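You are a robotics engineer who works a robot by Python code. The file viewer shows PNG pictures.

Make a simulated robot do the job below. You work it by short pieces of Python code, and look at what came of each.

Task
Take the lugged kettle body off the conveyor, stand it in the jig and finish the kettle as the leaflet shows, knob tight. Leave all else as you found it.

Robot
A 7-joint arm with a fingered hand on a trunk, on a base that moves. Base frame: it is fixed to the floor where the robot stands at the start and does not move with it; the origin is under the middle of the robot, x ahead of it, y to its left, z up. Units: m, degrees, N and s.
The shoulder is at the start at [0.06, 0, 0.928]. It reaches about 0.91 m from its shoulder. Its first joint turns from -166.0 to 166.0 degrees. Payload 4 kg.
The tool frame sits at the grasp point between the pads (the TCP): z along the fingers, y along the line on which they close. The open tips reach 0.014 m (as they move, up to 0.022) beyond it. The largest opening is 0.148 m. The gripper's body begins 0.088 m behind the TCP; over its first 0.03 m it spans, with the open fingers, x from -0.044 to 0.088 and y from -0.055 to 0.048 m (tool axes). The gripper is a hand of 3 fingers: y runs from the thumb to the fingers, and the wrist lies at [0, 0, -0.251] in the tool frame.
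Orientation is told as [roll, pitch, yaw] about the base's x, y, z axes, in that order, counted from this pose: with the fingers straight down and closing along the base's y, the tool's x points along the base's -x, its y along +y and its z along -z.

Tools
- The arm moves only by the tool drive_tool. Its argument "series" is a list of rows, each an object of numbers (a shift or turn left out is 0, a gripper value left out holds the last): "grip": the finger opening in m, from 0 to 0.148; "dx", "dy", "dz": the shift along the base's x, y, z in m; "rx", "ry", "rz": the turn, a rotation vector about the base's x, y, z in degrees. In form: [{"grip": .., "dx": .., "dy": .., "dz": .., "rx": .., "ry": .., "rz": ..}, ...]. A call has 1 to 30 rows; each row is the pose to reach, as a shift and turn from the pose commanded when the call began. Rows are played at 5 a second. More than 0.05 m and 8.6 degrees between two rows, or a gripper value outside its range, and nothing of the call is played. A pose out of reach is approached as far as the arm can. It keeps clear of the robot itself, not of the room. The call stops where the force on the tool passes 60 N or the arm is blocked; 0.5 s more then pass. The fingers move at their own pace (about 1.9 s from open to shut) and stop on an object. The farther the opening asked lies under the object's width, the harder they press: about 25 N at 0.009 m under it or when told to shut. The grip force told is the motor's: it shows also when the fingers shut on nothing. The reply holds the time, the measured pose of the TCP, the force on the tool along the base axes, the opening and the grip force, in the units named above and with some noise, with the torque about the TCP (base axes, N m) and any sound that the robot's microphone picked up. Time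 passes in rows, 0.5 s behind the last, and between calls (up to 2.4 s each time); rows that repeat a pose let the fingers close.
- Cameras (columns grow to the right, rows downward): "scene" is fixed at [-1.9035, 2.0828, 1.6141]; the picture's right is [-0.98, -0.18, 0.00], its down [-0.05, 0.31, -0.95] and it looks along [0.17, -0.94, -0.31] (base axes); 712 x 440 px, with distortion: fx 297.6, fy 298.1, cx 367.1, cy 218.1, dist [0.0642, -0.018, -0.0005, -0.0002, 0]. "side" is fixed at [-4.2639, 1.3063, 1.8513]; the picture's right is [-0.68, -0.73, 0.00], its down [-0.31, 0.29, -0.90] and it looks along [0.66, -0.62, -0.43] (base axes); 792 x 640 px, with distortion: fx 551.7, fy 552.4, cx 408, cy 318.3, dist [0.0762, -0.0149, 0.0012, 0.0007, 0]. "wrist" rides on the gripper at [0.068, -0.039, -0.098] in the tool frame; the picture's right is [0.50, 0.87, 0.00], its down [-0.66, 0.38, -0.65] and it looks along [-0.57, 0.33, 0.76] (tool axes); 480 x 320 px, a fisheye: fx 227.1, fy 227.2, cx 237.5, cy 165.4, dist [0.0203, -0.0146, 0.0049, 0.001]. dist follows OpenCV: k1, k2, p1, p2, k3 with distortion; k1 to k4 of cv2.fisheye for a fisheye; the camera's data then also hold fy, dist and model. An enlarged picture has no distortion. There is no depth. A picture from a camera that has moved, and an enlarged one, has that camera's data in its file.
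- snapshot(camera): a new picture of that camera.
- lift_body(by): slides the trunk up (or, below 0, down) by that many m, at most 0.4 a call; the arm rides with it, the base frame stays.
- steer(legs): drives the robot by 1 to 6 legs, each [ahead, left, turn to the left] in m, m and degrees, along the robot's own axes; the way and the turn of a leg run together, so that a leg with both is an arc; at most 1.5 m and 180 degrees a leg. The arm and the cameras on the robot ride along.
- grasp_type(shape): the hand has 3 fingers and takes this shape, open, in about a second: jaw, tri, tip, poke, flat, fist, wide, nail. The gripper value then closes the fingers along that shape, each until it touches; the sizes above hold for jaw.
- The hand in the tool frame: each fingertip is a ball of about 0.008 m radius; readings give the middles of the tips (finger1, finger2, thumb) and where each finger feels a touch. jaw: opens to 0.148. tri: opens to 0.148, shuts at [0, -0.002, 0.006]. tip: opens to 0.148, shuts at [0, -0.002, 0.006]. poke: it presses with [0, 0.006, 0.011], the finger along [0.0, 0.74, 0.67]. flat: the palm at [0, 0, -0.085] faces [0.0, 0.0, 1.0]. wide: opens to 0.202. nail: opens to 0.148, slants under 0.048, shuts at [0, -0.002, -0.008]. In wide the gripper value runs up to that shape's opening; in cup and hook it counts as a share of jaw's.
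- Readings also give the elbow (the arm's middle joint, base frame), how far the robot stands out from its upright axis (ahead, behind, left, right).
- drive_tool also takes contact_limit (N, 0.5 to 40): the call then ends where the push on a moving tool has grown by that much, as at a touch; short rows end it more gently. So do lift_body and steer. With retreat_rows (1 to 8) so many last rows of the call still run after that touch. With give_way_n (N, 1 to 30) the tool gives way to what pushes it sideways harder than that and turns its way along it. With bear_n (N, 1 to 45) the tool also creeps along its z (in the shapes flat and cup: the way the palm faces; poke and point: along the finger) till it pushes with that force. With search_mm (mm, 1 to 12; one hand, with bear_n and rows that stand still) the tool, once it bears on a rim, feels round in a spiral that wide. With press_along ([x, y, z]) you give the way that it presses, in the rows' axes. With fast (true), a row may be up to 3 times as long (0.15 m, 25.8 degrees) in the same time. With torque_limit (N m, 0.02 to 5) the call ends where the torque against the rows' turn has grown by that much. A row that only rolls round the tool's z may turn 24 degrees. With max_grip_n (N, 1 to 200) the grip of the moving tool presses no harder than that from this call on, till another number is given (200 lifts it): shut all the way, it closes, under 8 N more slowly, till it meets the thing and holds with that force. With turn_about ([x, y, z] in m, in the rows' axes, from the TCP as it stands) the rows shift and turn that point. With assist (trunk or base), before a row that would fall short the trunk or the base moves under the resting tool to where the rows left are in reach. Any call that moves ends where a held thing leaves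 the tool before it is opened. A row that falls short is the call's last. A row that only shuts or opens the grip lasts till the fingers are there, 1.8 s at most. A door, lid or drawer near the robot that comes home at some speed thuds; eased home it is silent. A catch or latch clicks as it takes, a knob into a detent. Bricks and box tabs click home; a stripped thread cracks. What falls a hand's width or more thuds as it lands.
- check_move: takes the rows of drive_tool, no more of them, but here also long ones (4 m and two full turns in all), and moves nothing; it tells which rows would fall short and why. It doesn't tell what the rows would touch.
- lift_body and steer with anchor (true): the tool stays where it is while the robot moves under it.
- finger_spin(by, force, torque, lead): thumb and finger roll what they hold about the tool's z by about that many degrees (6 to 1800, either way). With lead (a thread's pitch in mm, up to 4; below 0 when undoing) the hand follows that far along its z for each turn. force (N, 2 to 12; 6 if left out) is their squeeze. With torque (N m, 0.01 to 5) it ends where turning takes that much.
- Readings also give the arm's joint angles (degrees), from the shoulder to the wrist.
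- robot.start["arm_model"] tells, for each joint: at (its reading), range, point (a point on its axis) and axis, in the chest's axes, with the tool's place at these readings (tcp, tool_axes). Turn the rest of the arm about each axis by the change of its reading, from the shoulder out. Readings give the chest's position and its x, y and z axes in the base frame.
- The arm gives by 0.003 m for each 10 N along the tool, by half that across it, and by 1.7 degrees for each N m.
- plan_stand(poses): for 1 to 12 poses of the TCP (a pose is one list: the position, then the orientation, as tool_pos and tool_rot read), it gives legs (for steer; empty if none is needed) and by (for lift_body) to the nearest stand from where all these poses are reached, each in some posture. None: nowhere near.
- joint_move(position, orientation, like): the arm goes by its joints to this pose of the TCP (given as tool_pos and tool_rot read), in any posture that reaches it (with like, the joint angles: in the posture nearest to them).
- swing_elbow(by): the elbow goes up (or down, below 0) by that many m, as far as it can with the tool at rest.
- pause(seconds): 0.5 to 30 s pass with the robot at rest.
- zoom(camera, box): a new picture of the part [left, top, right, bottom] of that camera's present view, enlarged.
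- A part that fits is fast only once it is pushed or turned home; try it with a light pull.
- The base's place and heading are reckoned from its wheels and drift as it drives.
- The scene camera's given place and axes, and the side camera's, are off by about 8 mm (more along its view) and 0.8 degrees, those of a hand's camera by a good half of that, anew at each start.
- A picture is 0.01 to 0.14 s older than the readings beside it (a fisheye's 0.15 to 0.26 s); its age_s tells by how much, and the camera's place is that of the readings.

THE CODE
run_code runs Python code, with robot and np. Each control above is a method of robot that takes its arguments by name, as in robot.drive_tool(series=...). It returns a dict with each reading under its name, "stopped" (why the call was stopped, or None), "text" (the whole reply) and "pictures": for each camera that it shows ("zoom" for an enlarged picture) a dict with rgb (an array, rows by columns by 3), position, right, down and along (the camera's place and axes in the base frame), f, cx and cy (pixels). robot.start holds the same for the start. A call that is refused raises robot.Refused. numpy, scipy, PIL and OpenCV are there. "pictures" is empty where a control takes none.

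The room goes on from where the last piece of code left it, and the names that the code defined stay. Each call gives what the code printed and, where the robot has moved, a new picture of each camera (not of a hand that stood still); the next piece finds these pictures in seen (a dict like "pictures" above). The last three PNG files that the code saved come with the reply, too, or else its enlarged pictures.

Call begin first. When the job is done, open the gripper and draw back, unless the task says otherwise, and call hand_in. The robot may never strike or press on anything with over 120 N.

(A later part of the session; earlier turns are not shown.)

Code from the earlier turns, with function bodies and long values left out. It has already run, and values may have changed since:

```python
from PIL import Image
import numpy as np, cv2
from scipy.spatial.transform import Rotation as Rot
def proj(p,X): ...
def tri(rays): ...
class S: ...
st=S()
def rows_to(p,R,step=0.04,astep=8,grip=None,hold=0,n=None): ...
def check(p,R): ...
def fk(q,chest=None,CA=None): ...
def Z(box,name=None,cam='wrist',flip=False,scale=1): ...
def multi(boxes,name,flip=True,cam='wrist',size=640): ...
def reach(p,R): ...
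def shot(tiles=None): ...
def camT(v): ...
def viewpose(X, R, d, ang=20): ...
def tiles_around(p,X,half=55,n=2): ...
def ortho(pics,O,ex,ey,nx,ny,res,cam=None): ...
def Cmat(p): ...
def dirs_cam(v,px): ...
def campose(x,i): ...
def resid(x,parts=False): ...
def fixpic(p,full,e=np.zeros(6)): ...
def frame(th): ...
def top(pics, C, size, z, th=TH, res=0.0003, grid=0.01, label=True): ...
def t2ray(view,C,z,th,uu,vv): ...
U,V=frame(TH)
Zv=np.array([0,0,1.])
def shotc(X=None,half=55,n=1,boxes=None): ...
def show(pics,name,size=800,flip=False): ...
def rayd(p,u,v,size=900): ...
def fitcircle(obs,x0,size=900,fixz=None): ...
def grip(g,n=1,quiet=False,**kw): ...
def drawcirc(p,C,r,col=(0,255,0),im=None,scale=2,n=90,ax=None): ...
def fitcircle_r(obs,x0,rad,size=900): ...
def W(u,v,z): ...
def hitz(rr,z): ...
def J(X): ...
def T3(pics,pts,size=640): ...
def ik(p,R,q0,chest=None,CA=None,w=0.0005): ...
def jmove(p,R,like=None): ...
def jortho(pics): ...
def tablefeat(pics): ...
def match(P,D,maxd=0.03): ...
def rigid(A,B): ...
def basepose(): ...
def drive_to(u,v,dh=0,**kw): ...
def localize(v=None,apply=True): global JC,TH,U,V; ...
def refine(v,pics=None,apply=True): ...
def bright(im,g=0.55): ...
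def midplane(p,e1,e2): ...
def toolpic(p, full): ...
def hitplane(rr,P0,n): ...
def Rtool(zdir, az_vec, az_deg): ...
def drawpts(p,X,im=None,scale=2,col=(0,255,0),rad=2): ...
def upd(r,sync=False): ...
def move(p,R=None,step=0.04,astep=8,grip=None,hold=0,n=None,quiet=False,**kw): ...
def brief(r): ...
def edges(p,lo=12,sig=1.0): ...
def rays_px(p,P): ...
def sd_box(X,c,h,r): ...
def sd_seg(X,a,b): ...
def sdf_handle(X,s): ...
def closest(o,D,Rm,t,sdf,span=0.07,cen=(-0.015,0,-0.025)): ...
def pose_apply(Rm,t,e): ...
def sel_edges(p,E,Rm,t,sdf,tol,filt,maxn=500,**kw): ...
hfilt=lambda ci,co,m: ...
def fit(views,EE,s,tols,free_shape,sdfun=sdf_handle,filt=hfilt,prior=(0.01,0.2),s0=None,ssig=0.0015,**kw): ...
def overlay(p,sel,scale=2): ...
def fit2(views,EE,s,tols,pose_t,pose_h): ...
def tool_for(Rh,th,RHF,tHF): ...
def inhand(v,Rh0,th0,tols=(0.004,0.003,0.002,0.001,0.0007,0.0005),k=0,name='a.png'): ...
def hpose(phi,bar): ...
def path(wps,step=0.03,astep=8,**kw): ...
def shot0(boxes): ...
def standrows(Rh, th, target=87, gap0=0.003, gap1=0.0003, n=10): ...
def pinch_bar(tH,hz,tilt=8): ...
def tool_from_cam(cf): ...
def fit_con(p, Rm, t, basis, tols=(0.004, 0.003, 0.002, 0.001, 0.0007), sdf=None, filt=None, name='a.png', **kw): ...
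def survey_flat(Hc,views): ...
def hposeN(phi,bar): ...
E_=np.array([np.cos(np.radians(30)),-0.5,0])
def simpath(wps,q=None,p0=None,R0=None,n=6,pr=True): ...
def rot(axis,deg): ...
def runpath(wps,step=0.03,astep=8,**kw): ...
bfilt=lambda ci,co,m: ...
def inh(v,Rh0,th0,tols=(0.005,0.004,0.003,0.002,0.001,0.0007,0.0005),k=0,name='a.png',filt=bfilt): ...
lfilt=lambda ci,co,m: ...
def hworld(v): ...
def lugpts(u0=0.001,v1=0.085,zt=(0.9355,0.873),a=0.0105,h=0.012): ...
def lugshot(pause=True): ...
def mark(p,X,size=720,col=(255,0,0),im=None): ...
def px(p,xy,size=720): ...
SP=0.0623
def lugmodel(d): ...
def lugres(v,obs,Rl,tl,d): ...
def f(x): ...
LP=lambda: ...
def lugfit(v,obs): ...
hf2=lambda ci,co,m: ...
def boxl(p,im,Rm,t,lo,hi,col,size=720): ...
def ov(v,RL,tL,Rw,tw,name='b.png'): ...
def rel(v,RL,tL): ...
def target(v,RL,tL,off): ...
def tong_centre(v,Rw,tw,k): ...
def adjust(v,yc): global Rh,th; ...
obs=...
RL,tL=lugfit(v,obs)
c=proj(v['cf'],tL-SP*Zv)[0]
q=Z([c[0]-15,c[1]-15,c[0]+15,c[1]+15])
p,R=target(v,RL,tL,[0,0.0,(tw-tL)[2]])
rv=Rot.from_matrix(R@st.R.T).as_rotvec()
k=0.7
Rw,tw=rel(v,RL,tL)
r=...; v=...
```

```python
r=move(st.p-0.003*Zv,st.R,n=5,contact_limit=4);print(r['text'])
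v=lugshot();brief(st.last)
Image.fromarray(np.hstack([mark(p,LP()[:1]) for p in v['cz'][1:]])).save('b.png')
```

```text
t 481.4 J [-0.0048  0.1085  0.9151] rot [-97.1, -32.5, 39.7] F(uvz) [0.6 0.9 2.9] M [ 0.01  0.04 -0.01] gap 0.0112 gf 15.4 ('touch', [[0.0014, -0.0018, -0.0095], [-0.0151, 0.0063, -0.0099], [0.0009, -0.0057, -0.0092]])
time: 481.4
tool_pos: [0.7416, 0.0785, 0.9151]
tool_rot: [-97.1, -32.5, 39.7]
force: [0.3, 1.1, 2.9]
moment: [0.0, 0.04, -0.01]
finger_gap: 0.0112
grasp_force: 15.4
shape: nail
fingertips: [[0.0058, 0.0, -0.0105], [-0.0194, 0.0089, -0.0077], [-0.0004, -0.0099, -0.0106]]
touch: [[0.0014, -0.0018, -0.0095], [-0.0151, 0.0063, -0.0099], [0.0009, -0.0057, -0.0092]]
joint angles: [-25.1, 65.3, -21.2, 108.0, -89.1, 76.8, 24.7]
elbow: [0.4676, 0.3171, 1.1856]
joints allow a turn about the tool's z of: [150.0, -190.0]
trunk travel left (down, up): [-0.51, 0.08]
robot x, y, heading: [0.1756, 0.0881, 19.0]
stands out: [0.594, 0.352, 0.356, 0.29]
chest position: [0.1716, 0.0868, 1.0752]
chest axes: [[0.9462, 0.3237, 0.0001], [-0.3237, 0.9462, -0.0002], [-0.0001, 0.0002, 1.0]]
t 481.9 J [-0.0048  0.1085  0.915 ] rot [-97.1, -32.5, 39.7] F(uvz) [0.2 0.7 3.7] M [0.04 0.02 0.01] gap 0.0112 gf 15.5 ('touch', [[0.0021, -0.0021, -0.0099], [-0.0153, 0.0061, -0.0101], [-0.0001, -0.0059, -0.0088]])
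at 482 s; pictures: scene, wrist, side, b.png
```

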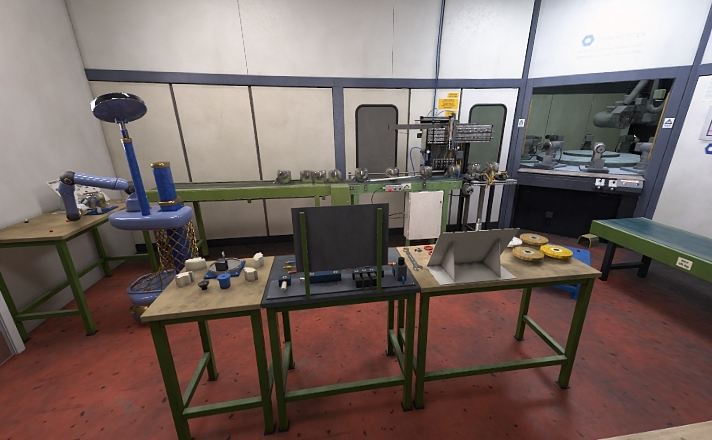

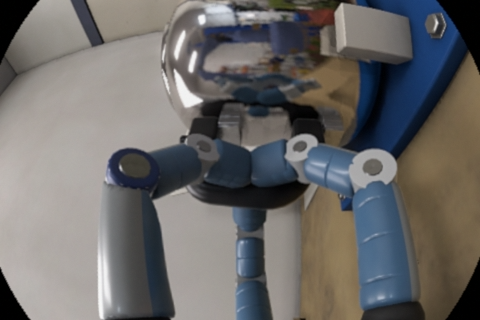

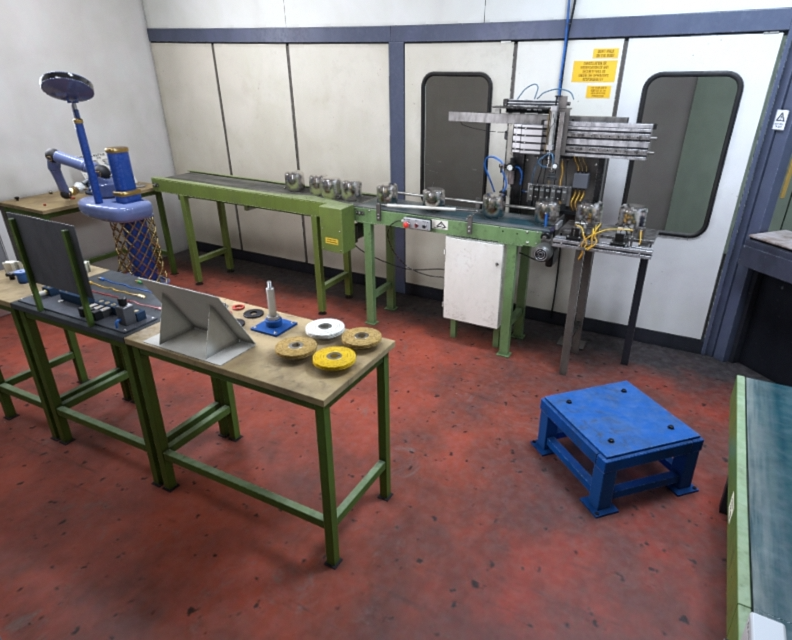

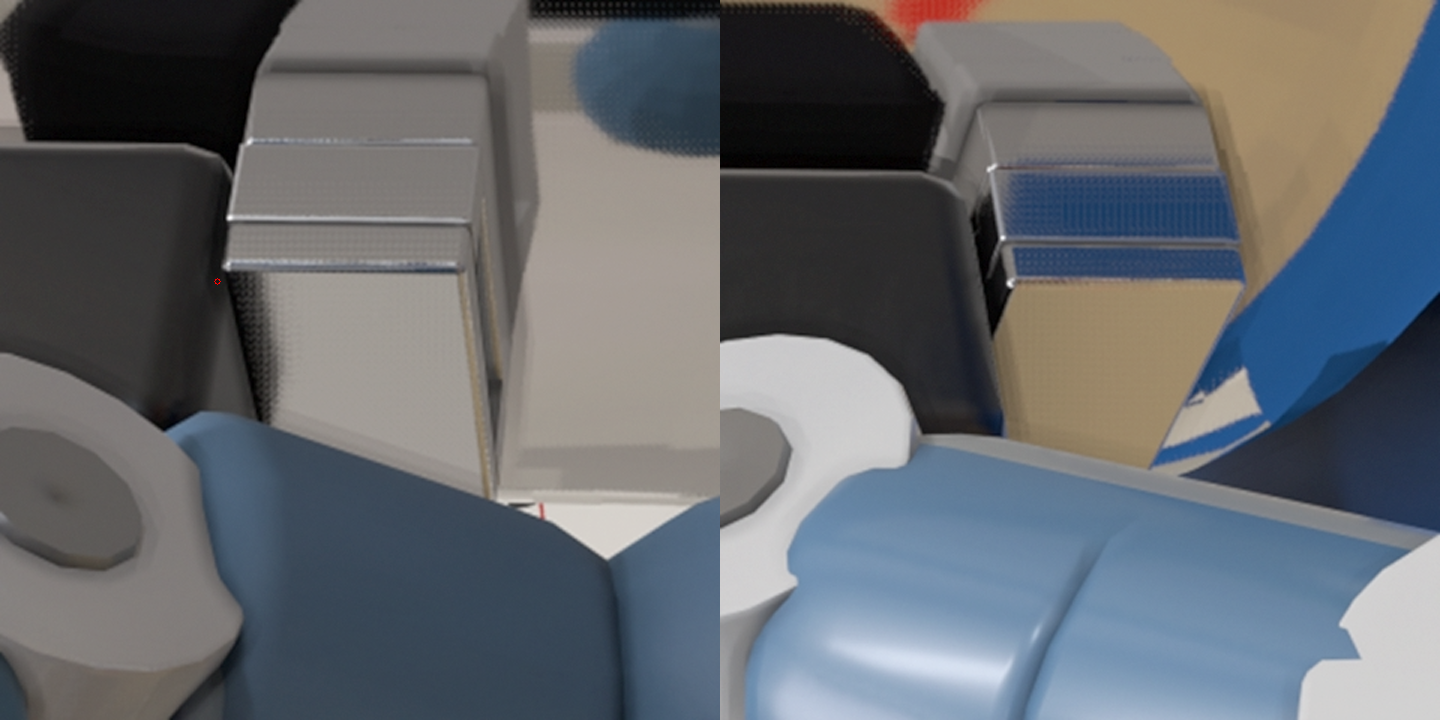

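```python
r=move(st.p+0.0028*Zv,st.R,n=3)
v=lugshot();brief(st.last)
Image.fromarray(np.hstack([mark(p,LP()[:1]) for p in v['cz'][1:]])).save('a.png')
r=move(st.p+0.002*Zv,st.R,n=3)
v=lugshot();brief(st.last)
Image.fromarray(np.hstack([mark(p,LP()[:1]) for p in v['cz'][1:]])).save('b.png')
```

```text
t 482.6 J [-0.0044  0.1076  0.9147] rot [-97.1, -32.6, 39.7] F(uvz) [ 0.1 -0.1 -1.3] M [-0.02 -0.06  0.  ] gap 0.0113 gf 15.5 ('touch', [[0.002, -0.001, -0.0096], [-0.0138, 0.0059, -0.0104], [-0.0003, -0.0056, -0.0095]])
t 483.1 J [-0.0044  0.1077  0.9149] rot [-97.1, -32.5, 39.7] F(uvz) [ 0.5  0.3 -0.6] M [-0.   -0.03 -0.02] gap 0.0113 gf 15.1 ('touch', [[0.0024, -0.0004, -0.01], [-0.0138, 0.0062, -0.0099], [0.0001, -0.0062, -0.0085]])
t 483.8 J [-0.0045  0.1064  0.9169] rot [-97.1, -32.5, 39.7] F(uvz) [ 0.5  0.  -0.4] M [-0.02 -0.02 -0.02] gap 0.0113 gf 15.2 ('touch', [[0.0023, -0.0011, -0.0093], [-0.0135, 0.0059, -0.0101], [0.0005, -0.0066, -0.0098]])
t 484.3 J [-0.0045  0.1063  0.9168] rot [-97.1, -32.5, 39.7] F(uvz) [ 0.2  0.  -0.1] M [-0.02 -0.    0.02] gap 0.0113 gf 14.9 ('touch', [[0.0023, -0.0011, -0.0102], [-0.0143, 0.0056, -0.0102], [0.0, -0.0057, -0.0094]])
at 484 s; pictures: scene, wrist, side, a.png, b.png
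```

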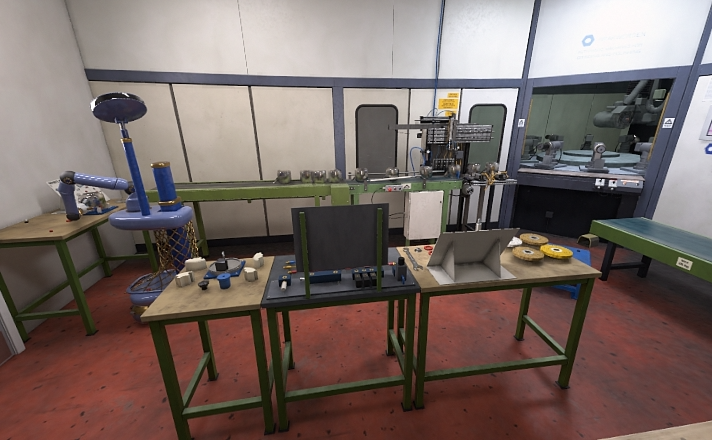

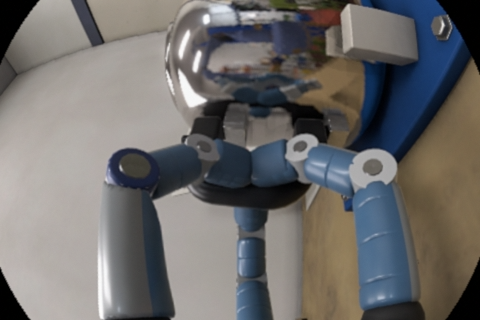

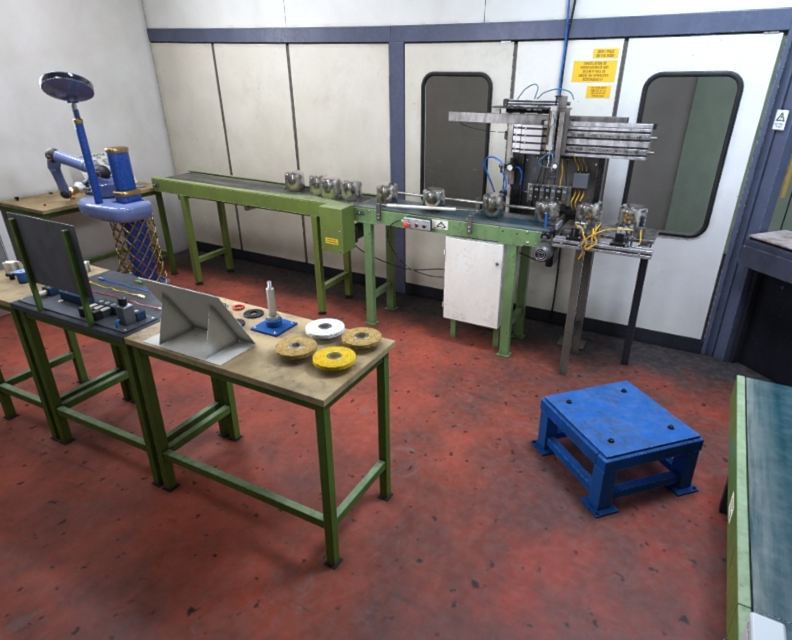

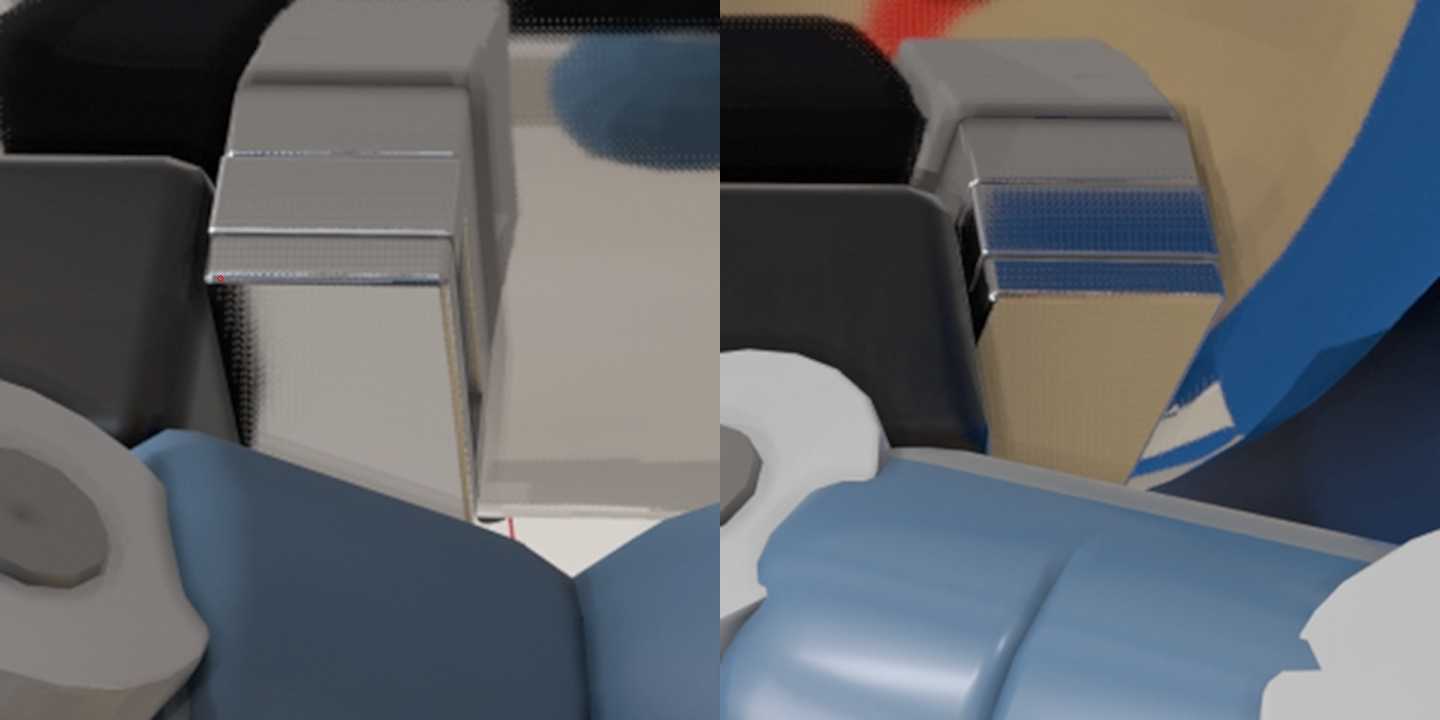

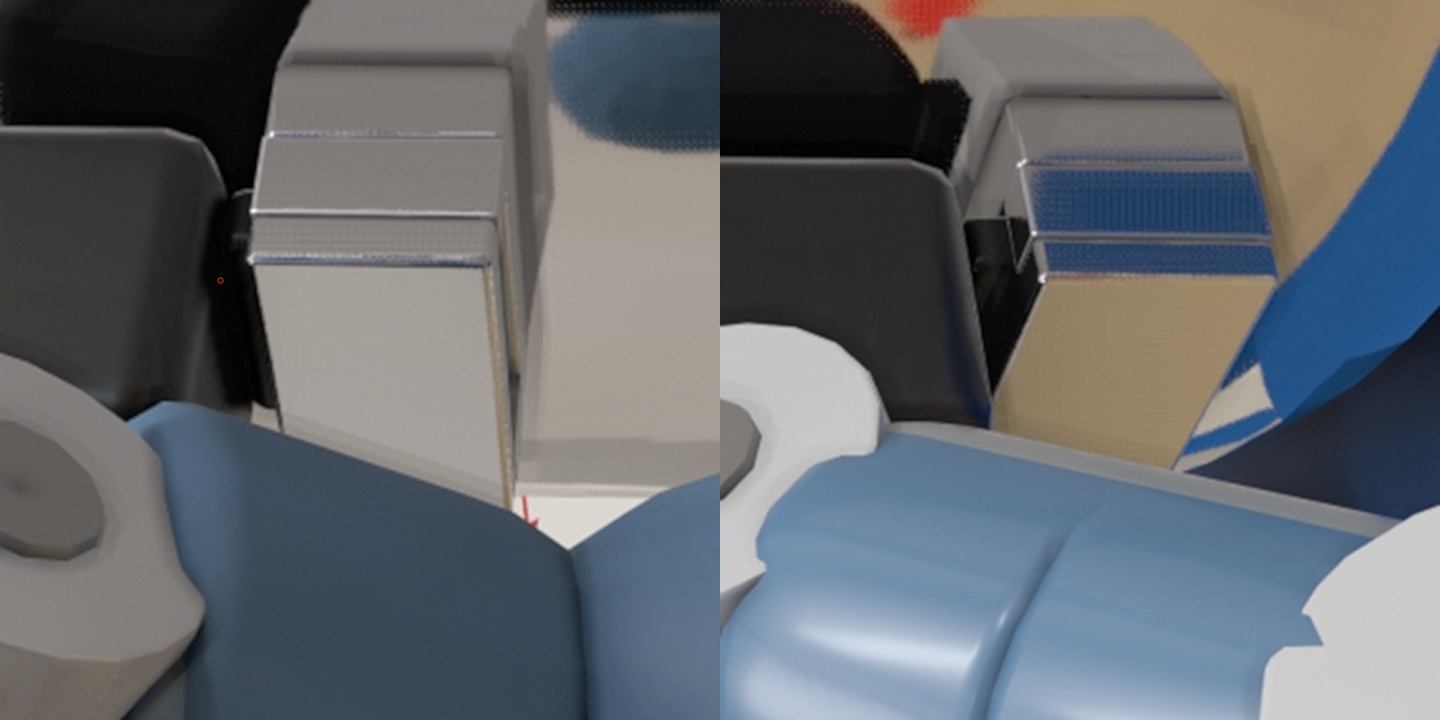

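```python
r=move(st.p-0.005*Zv,st.R,n=6,contact_limit=3)
r=upd(robot.pause(seconds=0.5));brief(r)
r=robot.drive_tool(series=[{'grip':0.018},{'grip':0.028},{'grip':0.038},{'grip':0.038}]);upd(r);brief(r);print(r['fingertips'])
z=st.R[:,2];p0=st.p.copy();e=st.R@E_
runpath([(p0-0.002*e+0.001*Zv,st.R),(p0-0.002*e-0.03*z+0.001*Zv,st.R),(p0-0.05*z+0.02*Zv,st.R)],step=0.01)
v=shotc(boxes=[[150,20,370,240]])
Image.fromarray(bright(v['z'][0]['rgb'],0.7)).rotate(-90).resize((960,960),Image.LANCZOS).save('a.png')
```

```text
t 486.2 J [-0.005   0.1073  0.9143] rot [-97.0, -32.5, 39.7] F(uvz) [ 0.1 -0.3 -0.5] M [0.01 0.02 0.02] gap 0.0111 gf 14.5 ('touch', [[0.0023, -0.0013, -0.0102], [-0.0157, 0.0069, -0.0096], [0.0002, -0.0065, -0.0089]])
  >> ["stopped in row 6: the force on the tool changed by as much as was asked; the commanded pose now lies on the row's line, as far along as the tool got"]
t 486.8 J [-0.0051  0.1073  0.9143] rot [-97.0, -32.5, 39.7] F(uvz) [ 0.1 -0.  -0. ] M [ 0.02  0.03 -0.03] gap 0.0111 gf 15.4 ('touch', [[0.0017, -0.0007, -0.0099], [-0.0153, 0.0061, -0.0094], [0.0001, -0.0067, -0.0094]])
t 488.8 J [-0.0052  0.1076  0.9144] rot [-97.2, -32.5, 39.7] F(uvz) [ 0.1 -0.  -0.1] M [ 0.03 -0.   -0.03] gap 0.0382 gf 0.0
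[[0.0234, 0.013, -0.0088], [-0.0243, 0.0143, -0.0073], [0.0005, -0.0264, -0.008]]
t 490.5 J [-0.02    0.1561  0.9286] rot [-97.1, -32.5, 39.7] F(uvz) [ 0.1 -0.   0.3] M [ 0.04 -0.   -0.03] gap 0.0381 gf 0.1
at 491 s; pictures: scene, wrist, side, a.png
```

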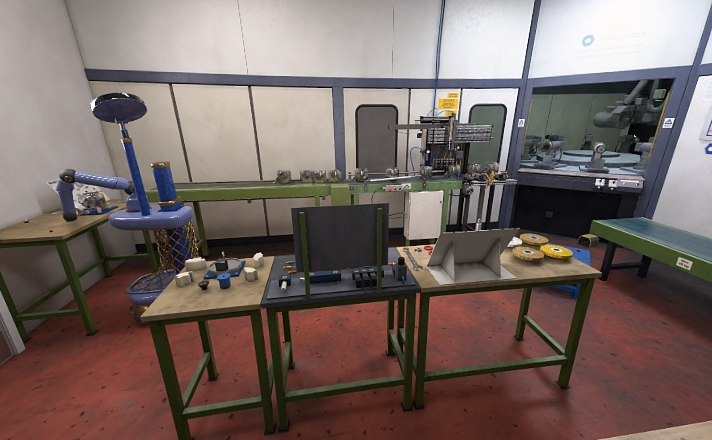

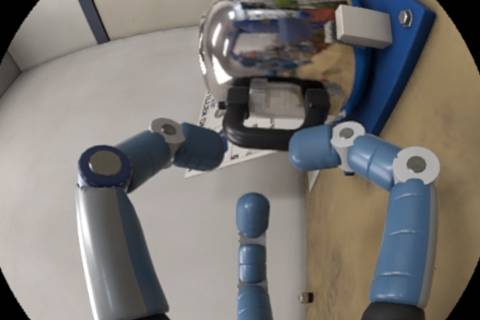

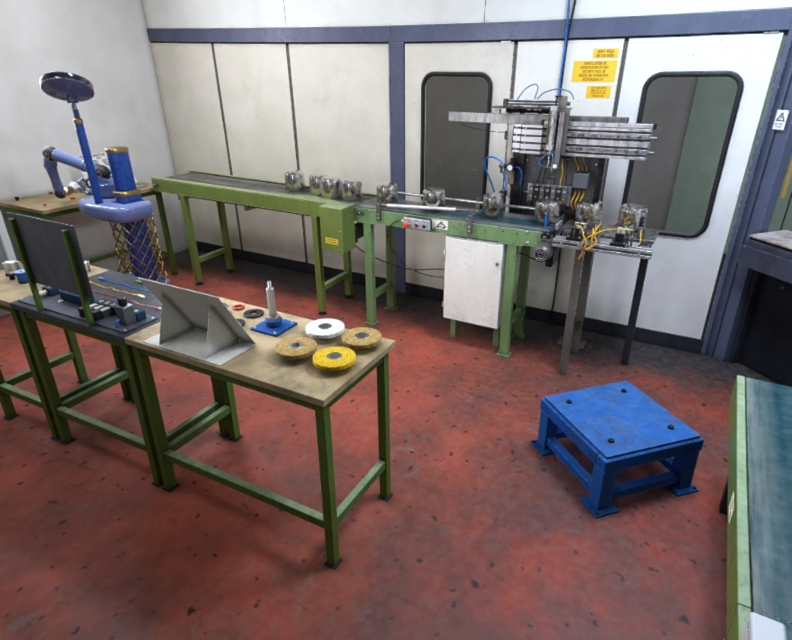

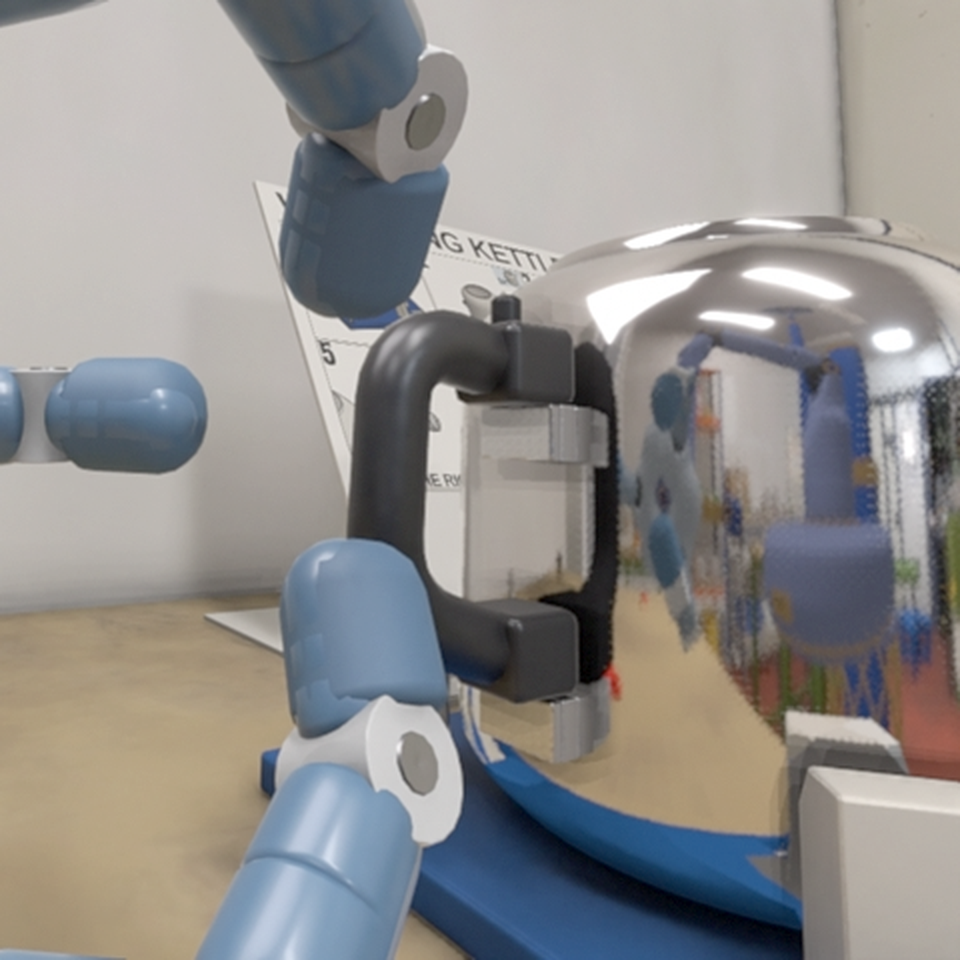

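```python
RD=Rtool(-Zv,-U,-30)   # camera on the robot's side, looking along +U
runpath([(W(-0.02,0.18,0.99),rot(U,20)@st.R),(W(0.0,0.10,1.05),RD)],step=0.02,astep=6)
grip(0.10,quiet=True)
move(W(0.03,-0.10,1.09),rot(V,-25)@RD)
print(st.last['joint angles'])
v=shotc()
Image.fromarray(v['full']['rgb']).resize((1440,960),Image.LANCZOS).save('a.png')
```

```text
t 495.0 J [-0.0006  0.0993  1.0512] rot [0.0, 0.2, -11.0] F(uvz) [-0.5  0.2  0.2] M [-0.02  0.01  0.01] gap 0.0381 gf 0.1
t 497.9 J [ 0.0301 -0.1005  1.0909] rot [12.9, -21.4, -13.4] F(uvz) [0.4 0.2 0.1] M [ 0.04 -0.   -0.01] gap 0.0998 gf 0.1
[47.3, 40.4, 5.7, 54.2, 14.1, 67.7, -107.0]
at 498 s; pictures: scene, wrist, side, a.png
```

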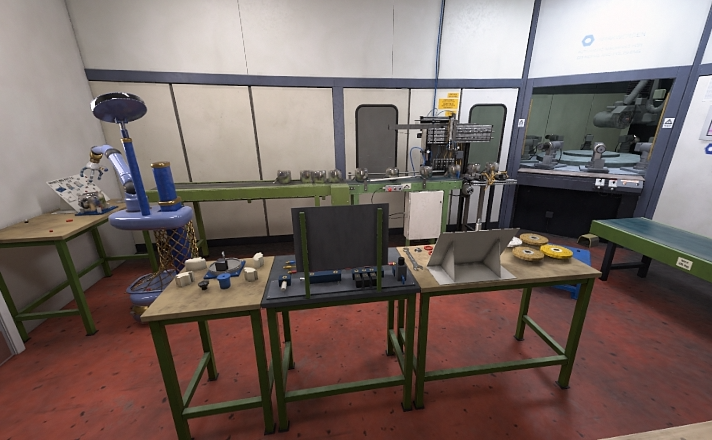

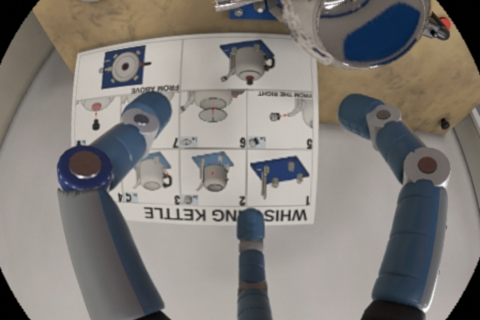

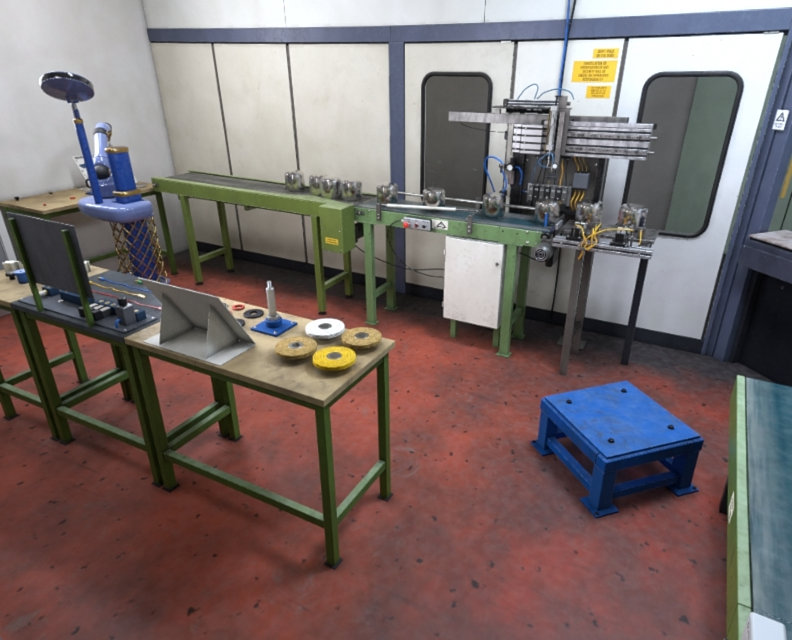

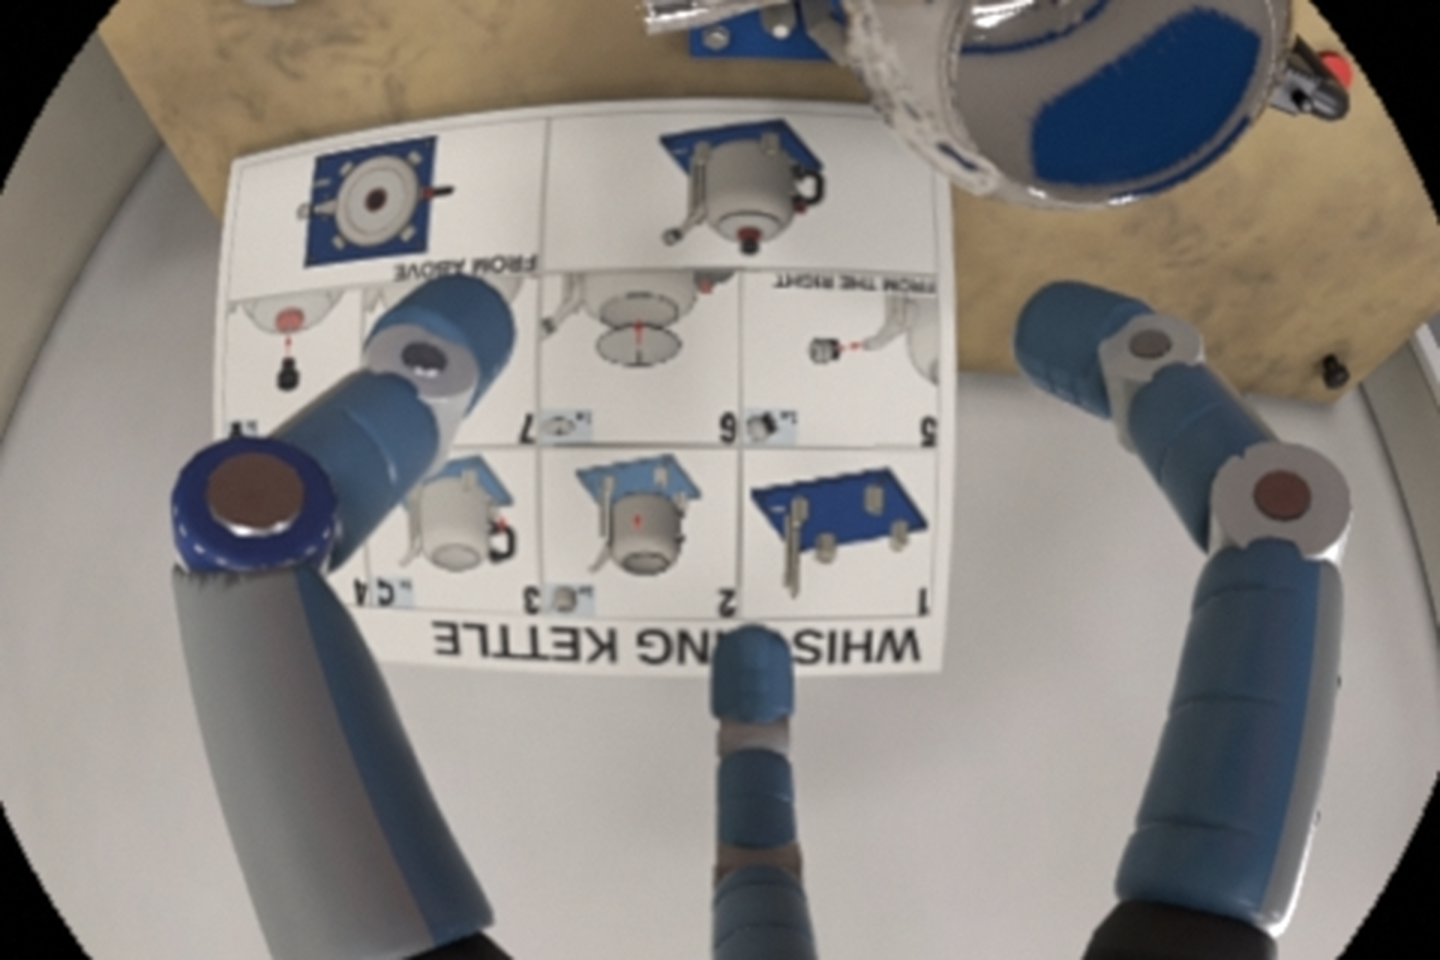

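```python
move(st.p,rot(Zv,-28)@st.R)
v=shotc()
Image.fromarray(v['full']['rgb']).rotate(180).resize((960,640),Image.LANCZOS).save('a.png')
c=proj(v['cf'],W(0.26,-0.31,1.03))[0];print(c)
q=Z([c[0]-70,c[1]-80,c[0]+70,c[1]+60]);Image.fromarray(q['rgb']).rotate(180).resize((1100,1100),Image.LANCZOS).save('b.png')
```

```text
t 499.6 J [ 0.0291 -0.101   1.09  ] rot [13.3, -21.3, -41.5] F(uvz) [ 0.2 -0.8 -0.6] M [-0.02 -0.02  0.01] gap 0.0998 gf 0.0
[200.6508 200.3186]
at 500 s; pictures: scene, wrist, side, a.png, b.png
```

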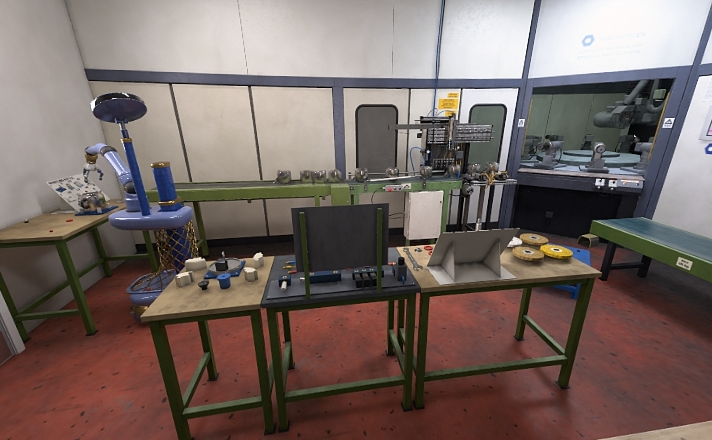

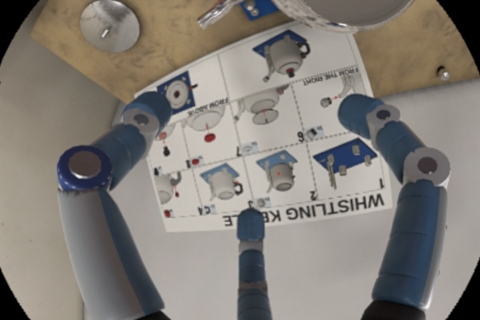

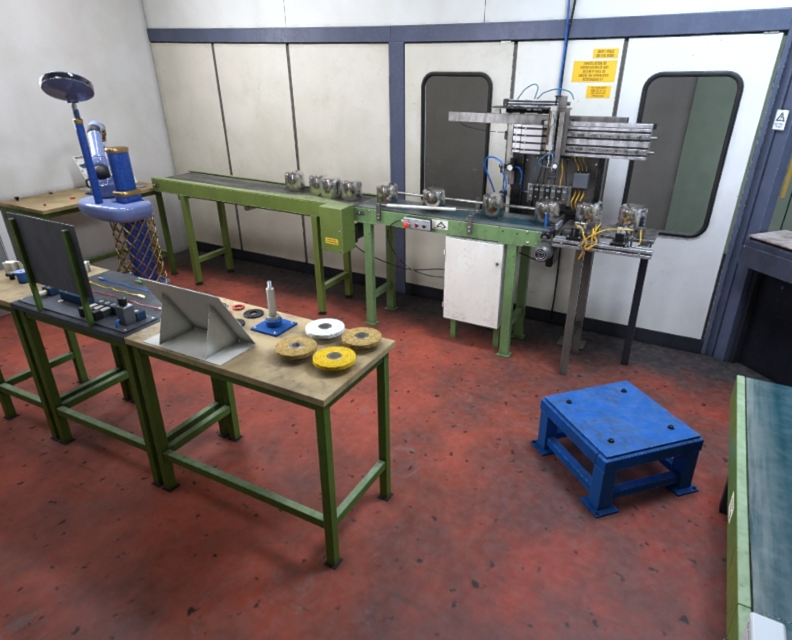

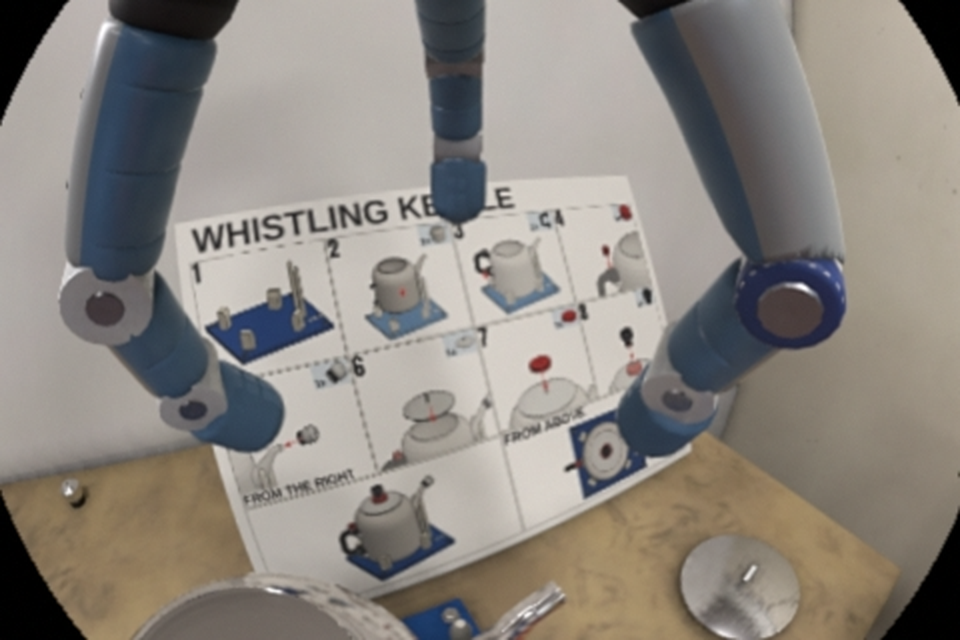

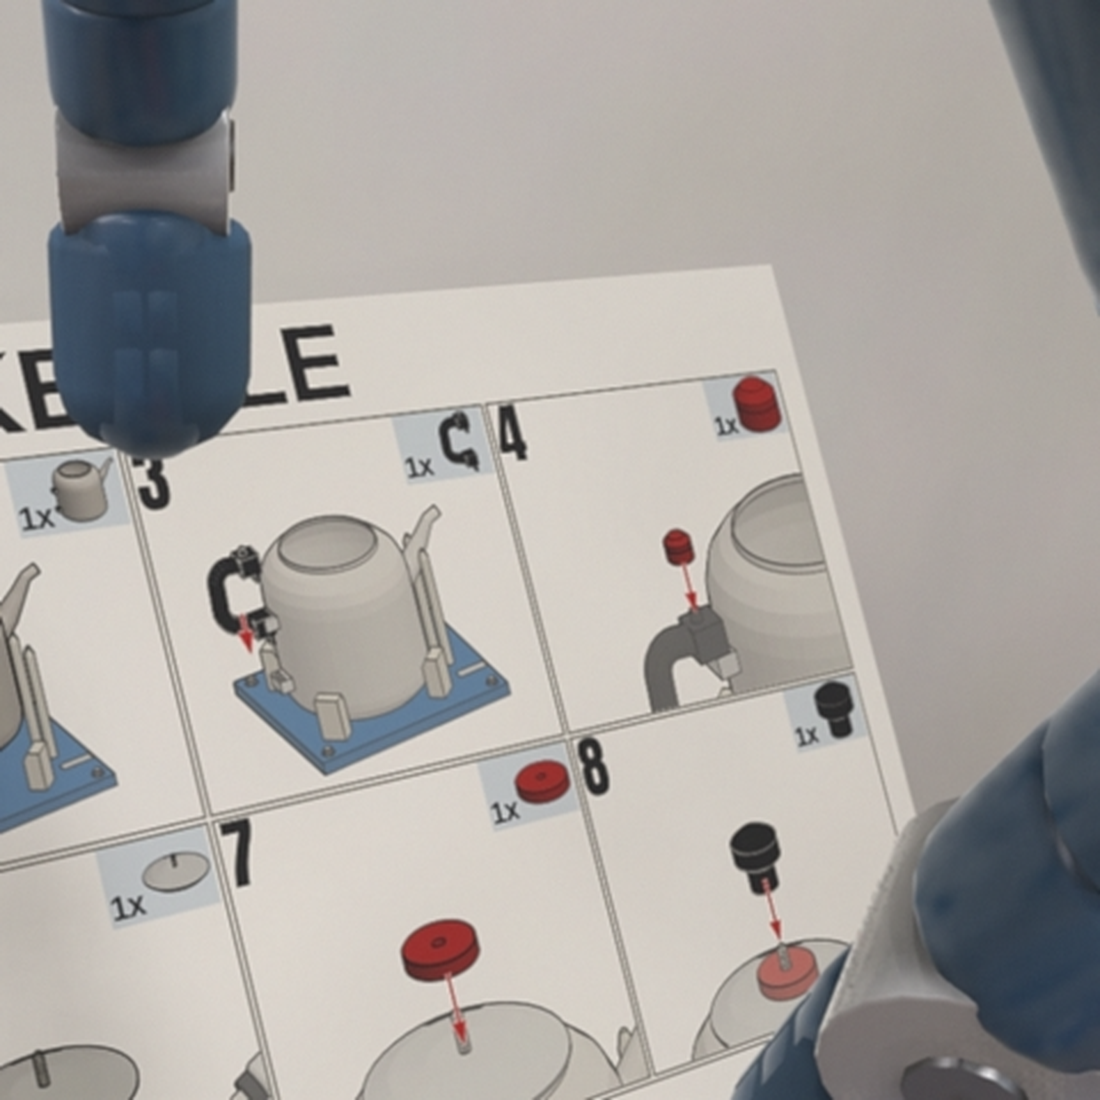

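```python
RP=Rtool(-Zv,-U*np.cos(np.radians(30))+V*0.5,-30)
PEG=W(-0.001,0.088,0.960)
runpath([(W(0,0.088,1.06),RP),(W(0,0.088,1.0),RP)],step=0.03)
def pegshot(X,half=22):
    v=shotc();c=proj(v['cf'],X)[0];v['z']=[Z([c[0]-half,c[1]-half,c[0]+half,c[1]+half])];v['cz']=[fixpic(v['z'][0],v['full'])];return v
v1=pegshot(PEG)
RP2=rot(Zv,-90)@RP
runpath([(W(0,0.095,1.03),rot(Zv,-45)@RP),(W(0,0.095,1.01),RP2)],step=0.03)
v2=pegshot(PEG);print(st.last['joint angles'])
Image.fromarray(np.hstack([mark(q['cz'][0],[PEG]) for q in (v1,v2)])).save('a.png')
```

```text
t 502.5 J [-0.0002  0.0885  0.9991] rot [-0.2, 0.3, -40.9] F(uvz) [-0.9 -0.4  0. ] M [ 0.    0.03 -0.02] gap 0.0998 gf 0.1
t 505.9 J [-0.0006  0.0939  1.0096] rot [-0.3, 0.1, -130.9] F(uvz) [ 0.7 -0.8 -0.9] M [-0.01 -0.01  0.02] gap 0.0998 gf 0.1
[8.8, 33.2, -22.0, 79.3, 12.9, 70.1, 27.8]
at 506 s; pictures: scene, wrist, side, a.png
```

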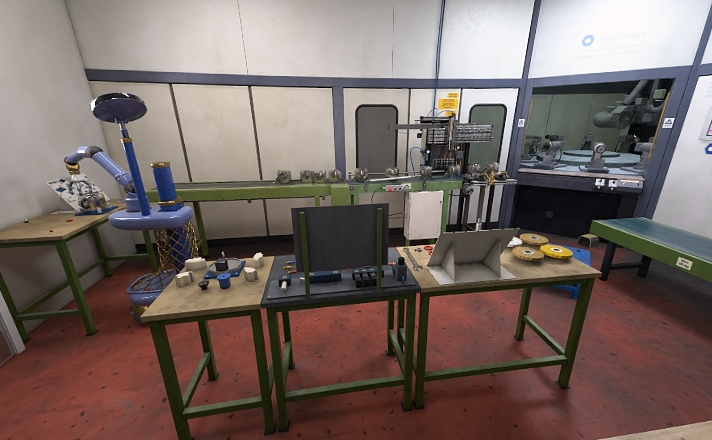

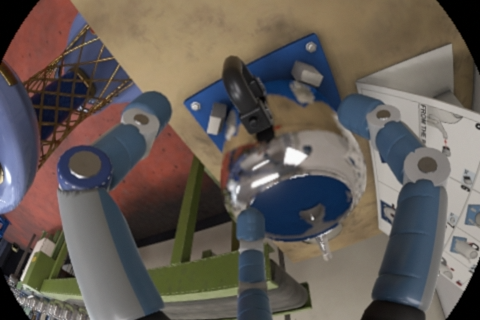

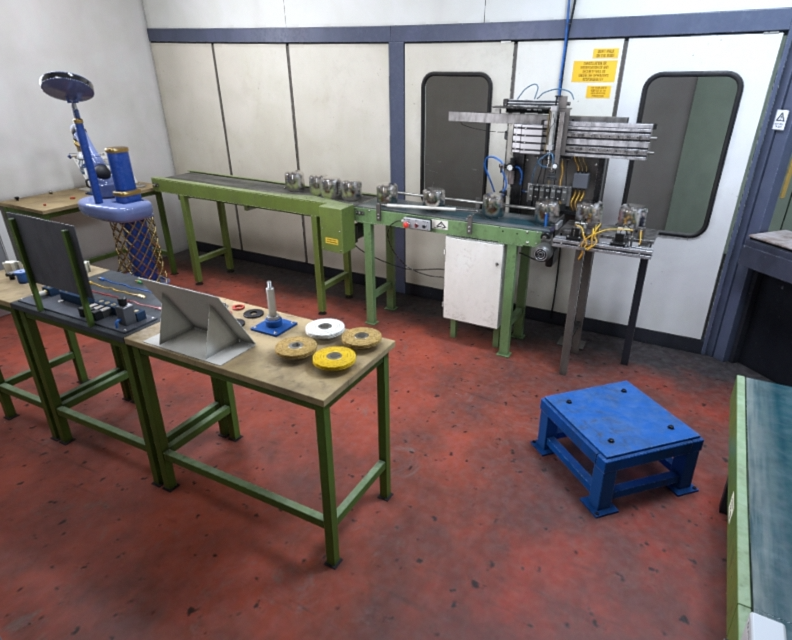

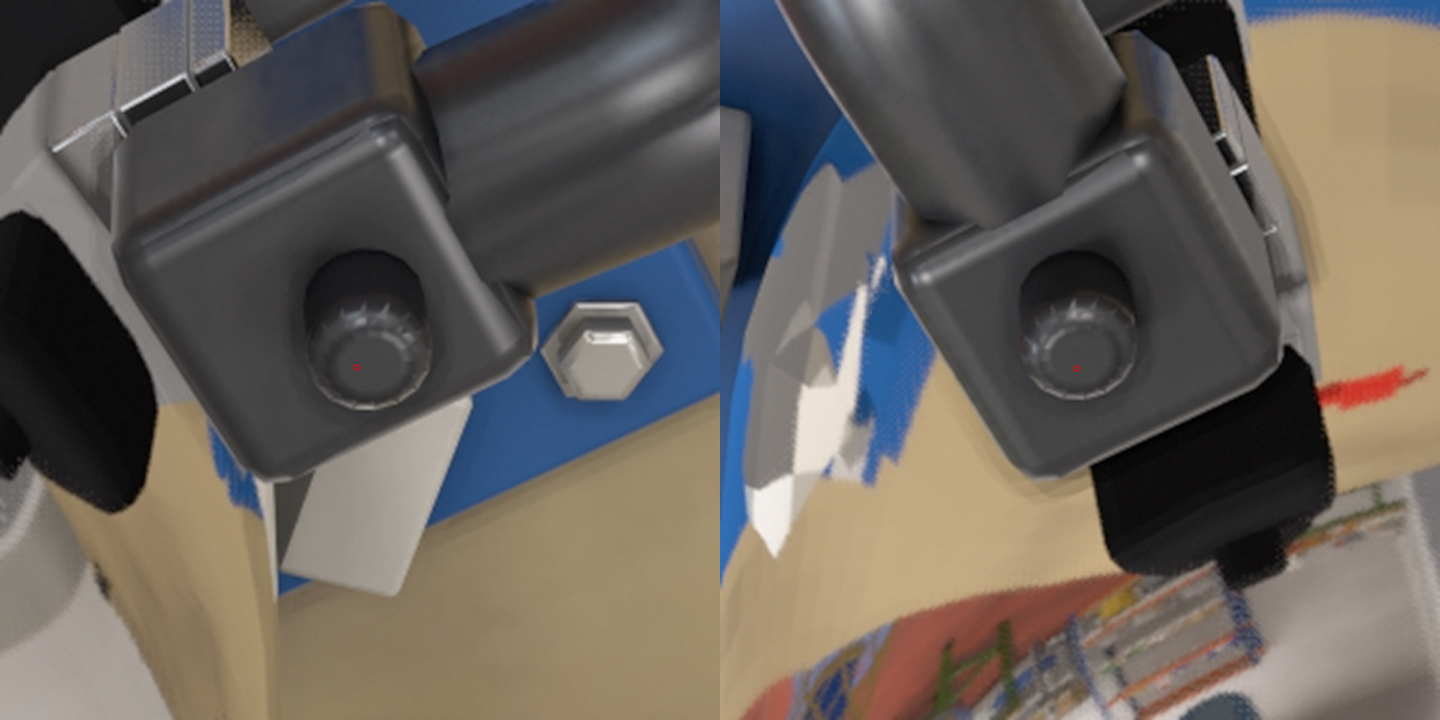

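```python
PEG,e_=tri([rayd(v1['cz'][0],371,366,720),rayd(v2['cz'][0],361,357,720)]);print(J(PEG),e_)
PEG[2]=(PEG[2]+0.960)/2
move(W(0,0.09,1.03),RP)
r=upd(robot.grasp_type(shape='jaw'));r=grip(0.0,n=2,max_grip_n=12)
tc=np.mean(r['fingertips'],axis=0);print(tc)
pp=PEG-RP@np.array([tc[0],tc[1],0])+0.015*Zv
move(pp+0.008*Zv,RP,step=0.02)
r=move(pp-0.006*Zv,RP,step=0.002,contact_limit=3)
v=shotc(boxes=[[190,70,320,200]]);brief(st.last)
Image.fromarray(bright(v['z'][0]['rgb'],0.7)).resize((800,800),Image.LANCZOS).save('a.png')
a=Z([78,192,108,214],'b.png','scene')
```

```text
[-0.0005  0.0886  0.9599] [0.0002, 0.0002]
t 509.1 J [-0.0007  0.0895  1.0296] rot [-0.2, 0.0, -40.9] F(uvz) [ 0.2 -1.2  0.9] M [0.03 0.04 0.02] gap 0.0998 gf 0.1
t 515.7 J [-0.0006  0.0895  1.0295] rot [-0.2, -0.1, -41.2] F(uvz) [-0.   0.   0.1] M [ 0.02  0.02 -0.02] gap 0.0 gf 8.4
[[0.0078, 0.0054, 0.0068], [-0.0068, 0.004, 0.0072], [0.0003, -0.0073, 0.0066]] []
[0.0004 0.0007 0.0069]
t 516.8 J [-0.0019  0.0877  0.9819] rot [-0.2, -0.1, -41.2] F(uvz) [-0.3 -0.4 -0.4] M [0.01 0.02 0.  ] gap 0.0 gf 12.0
t 518.9 J [-0.0014  0.0883  0.9744] rot [-0.2, -0.1, -41.2] F(uvz) [ 0.3 -0.2  2. ] M [ 0.01  0.01 -0.02] gap 0.0 gf 7.5
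  >> ["stopped in row 8: the force on the tool changed by as much as was asked; the commanded pose now lies on the row's line, as far along as the tool got"]
t 519.4 J [-0.0015  0.0883  0.9745] rot [-0.2, -0.1, -41.2] F(uvz) [-0.3 -0.1  1.3] M [-0.   -0.04  0.02] gap 0.0 gf 5.1
at 519 s; pictures: scene, wrist, side, a.png, b.png
```

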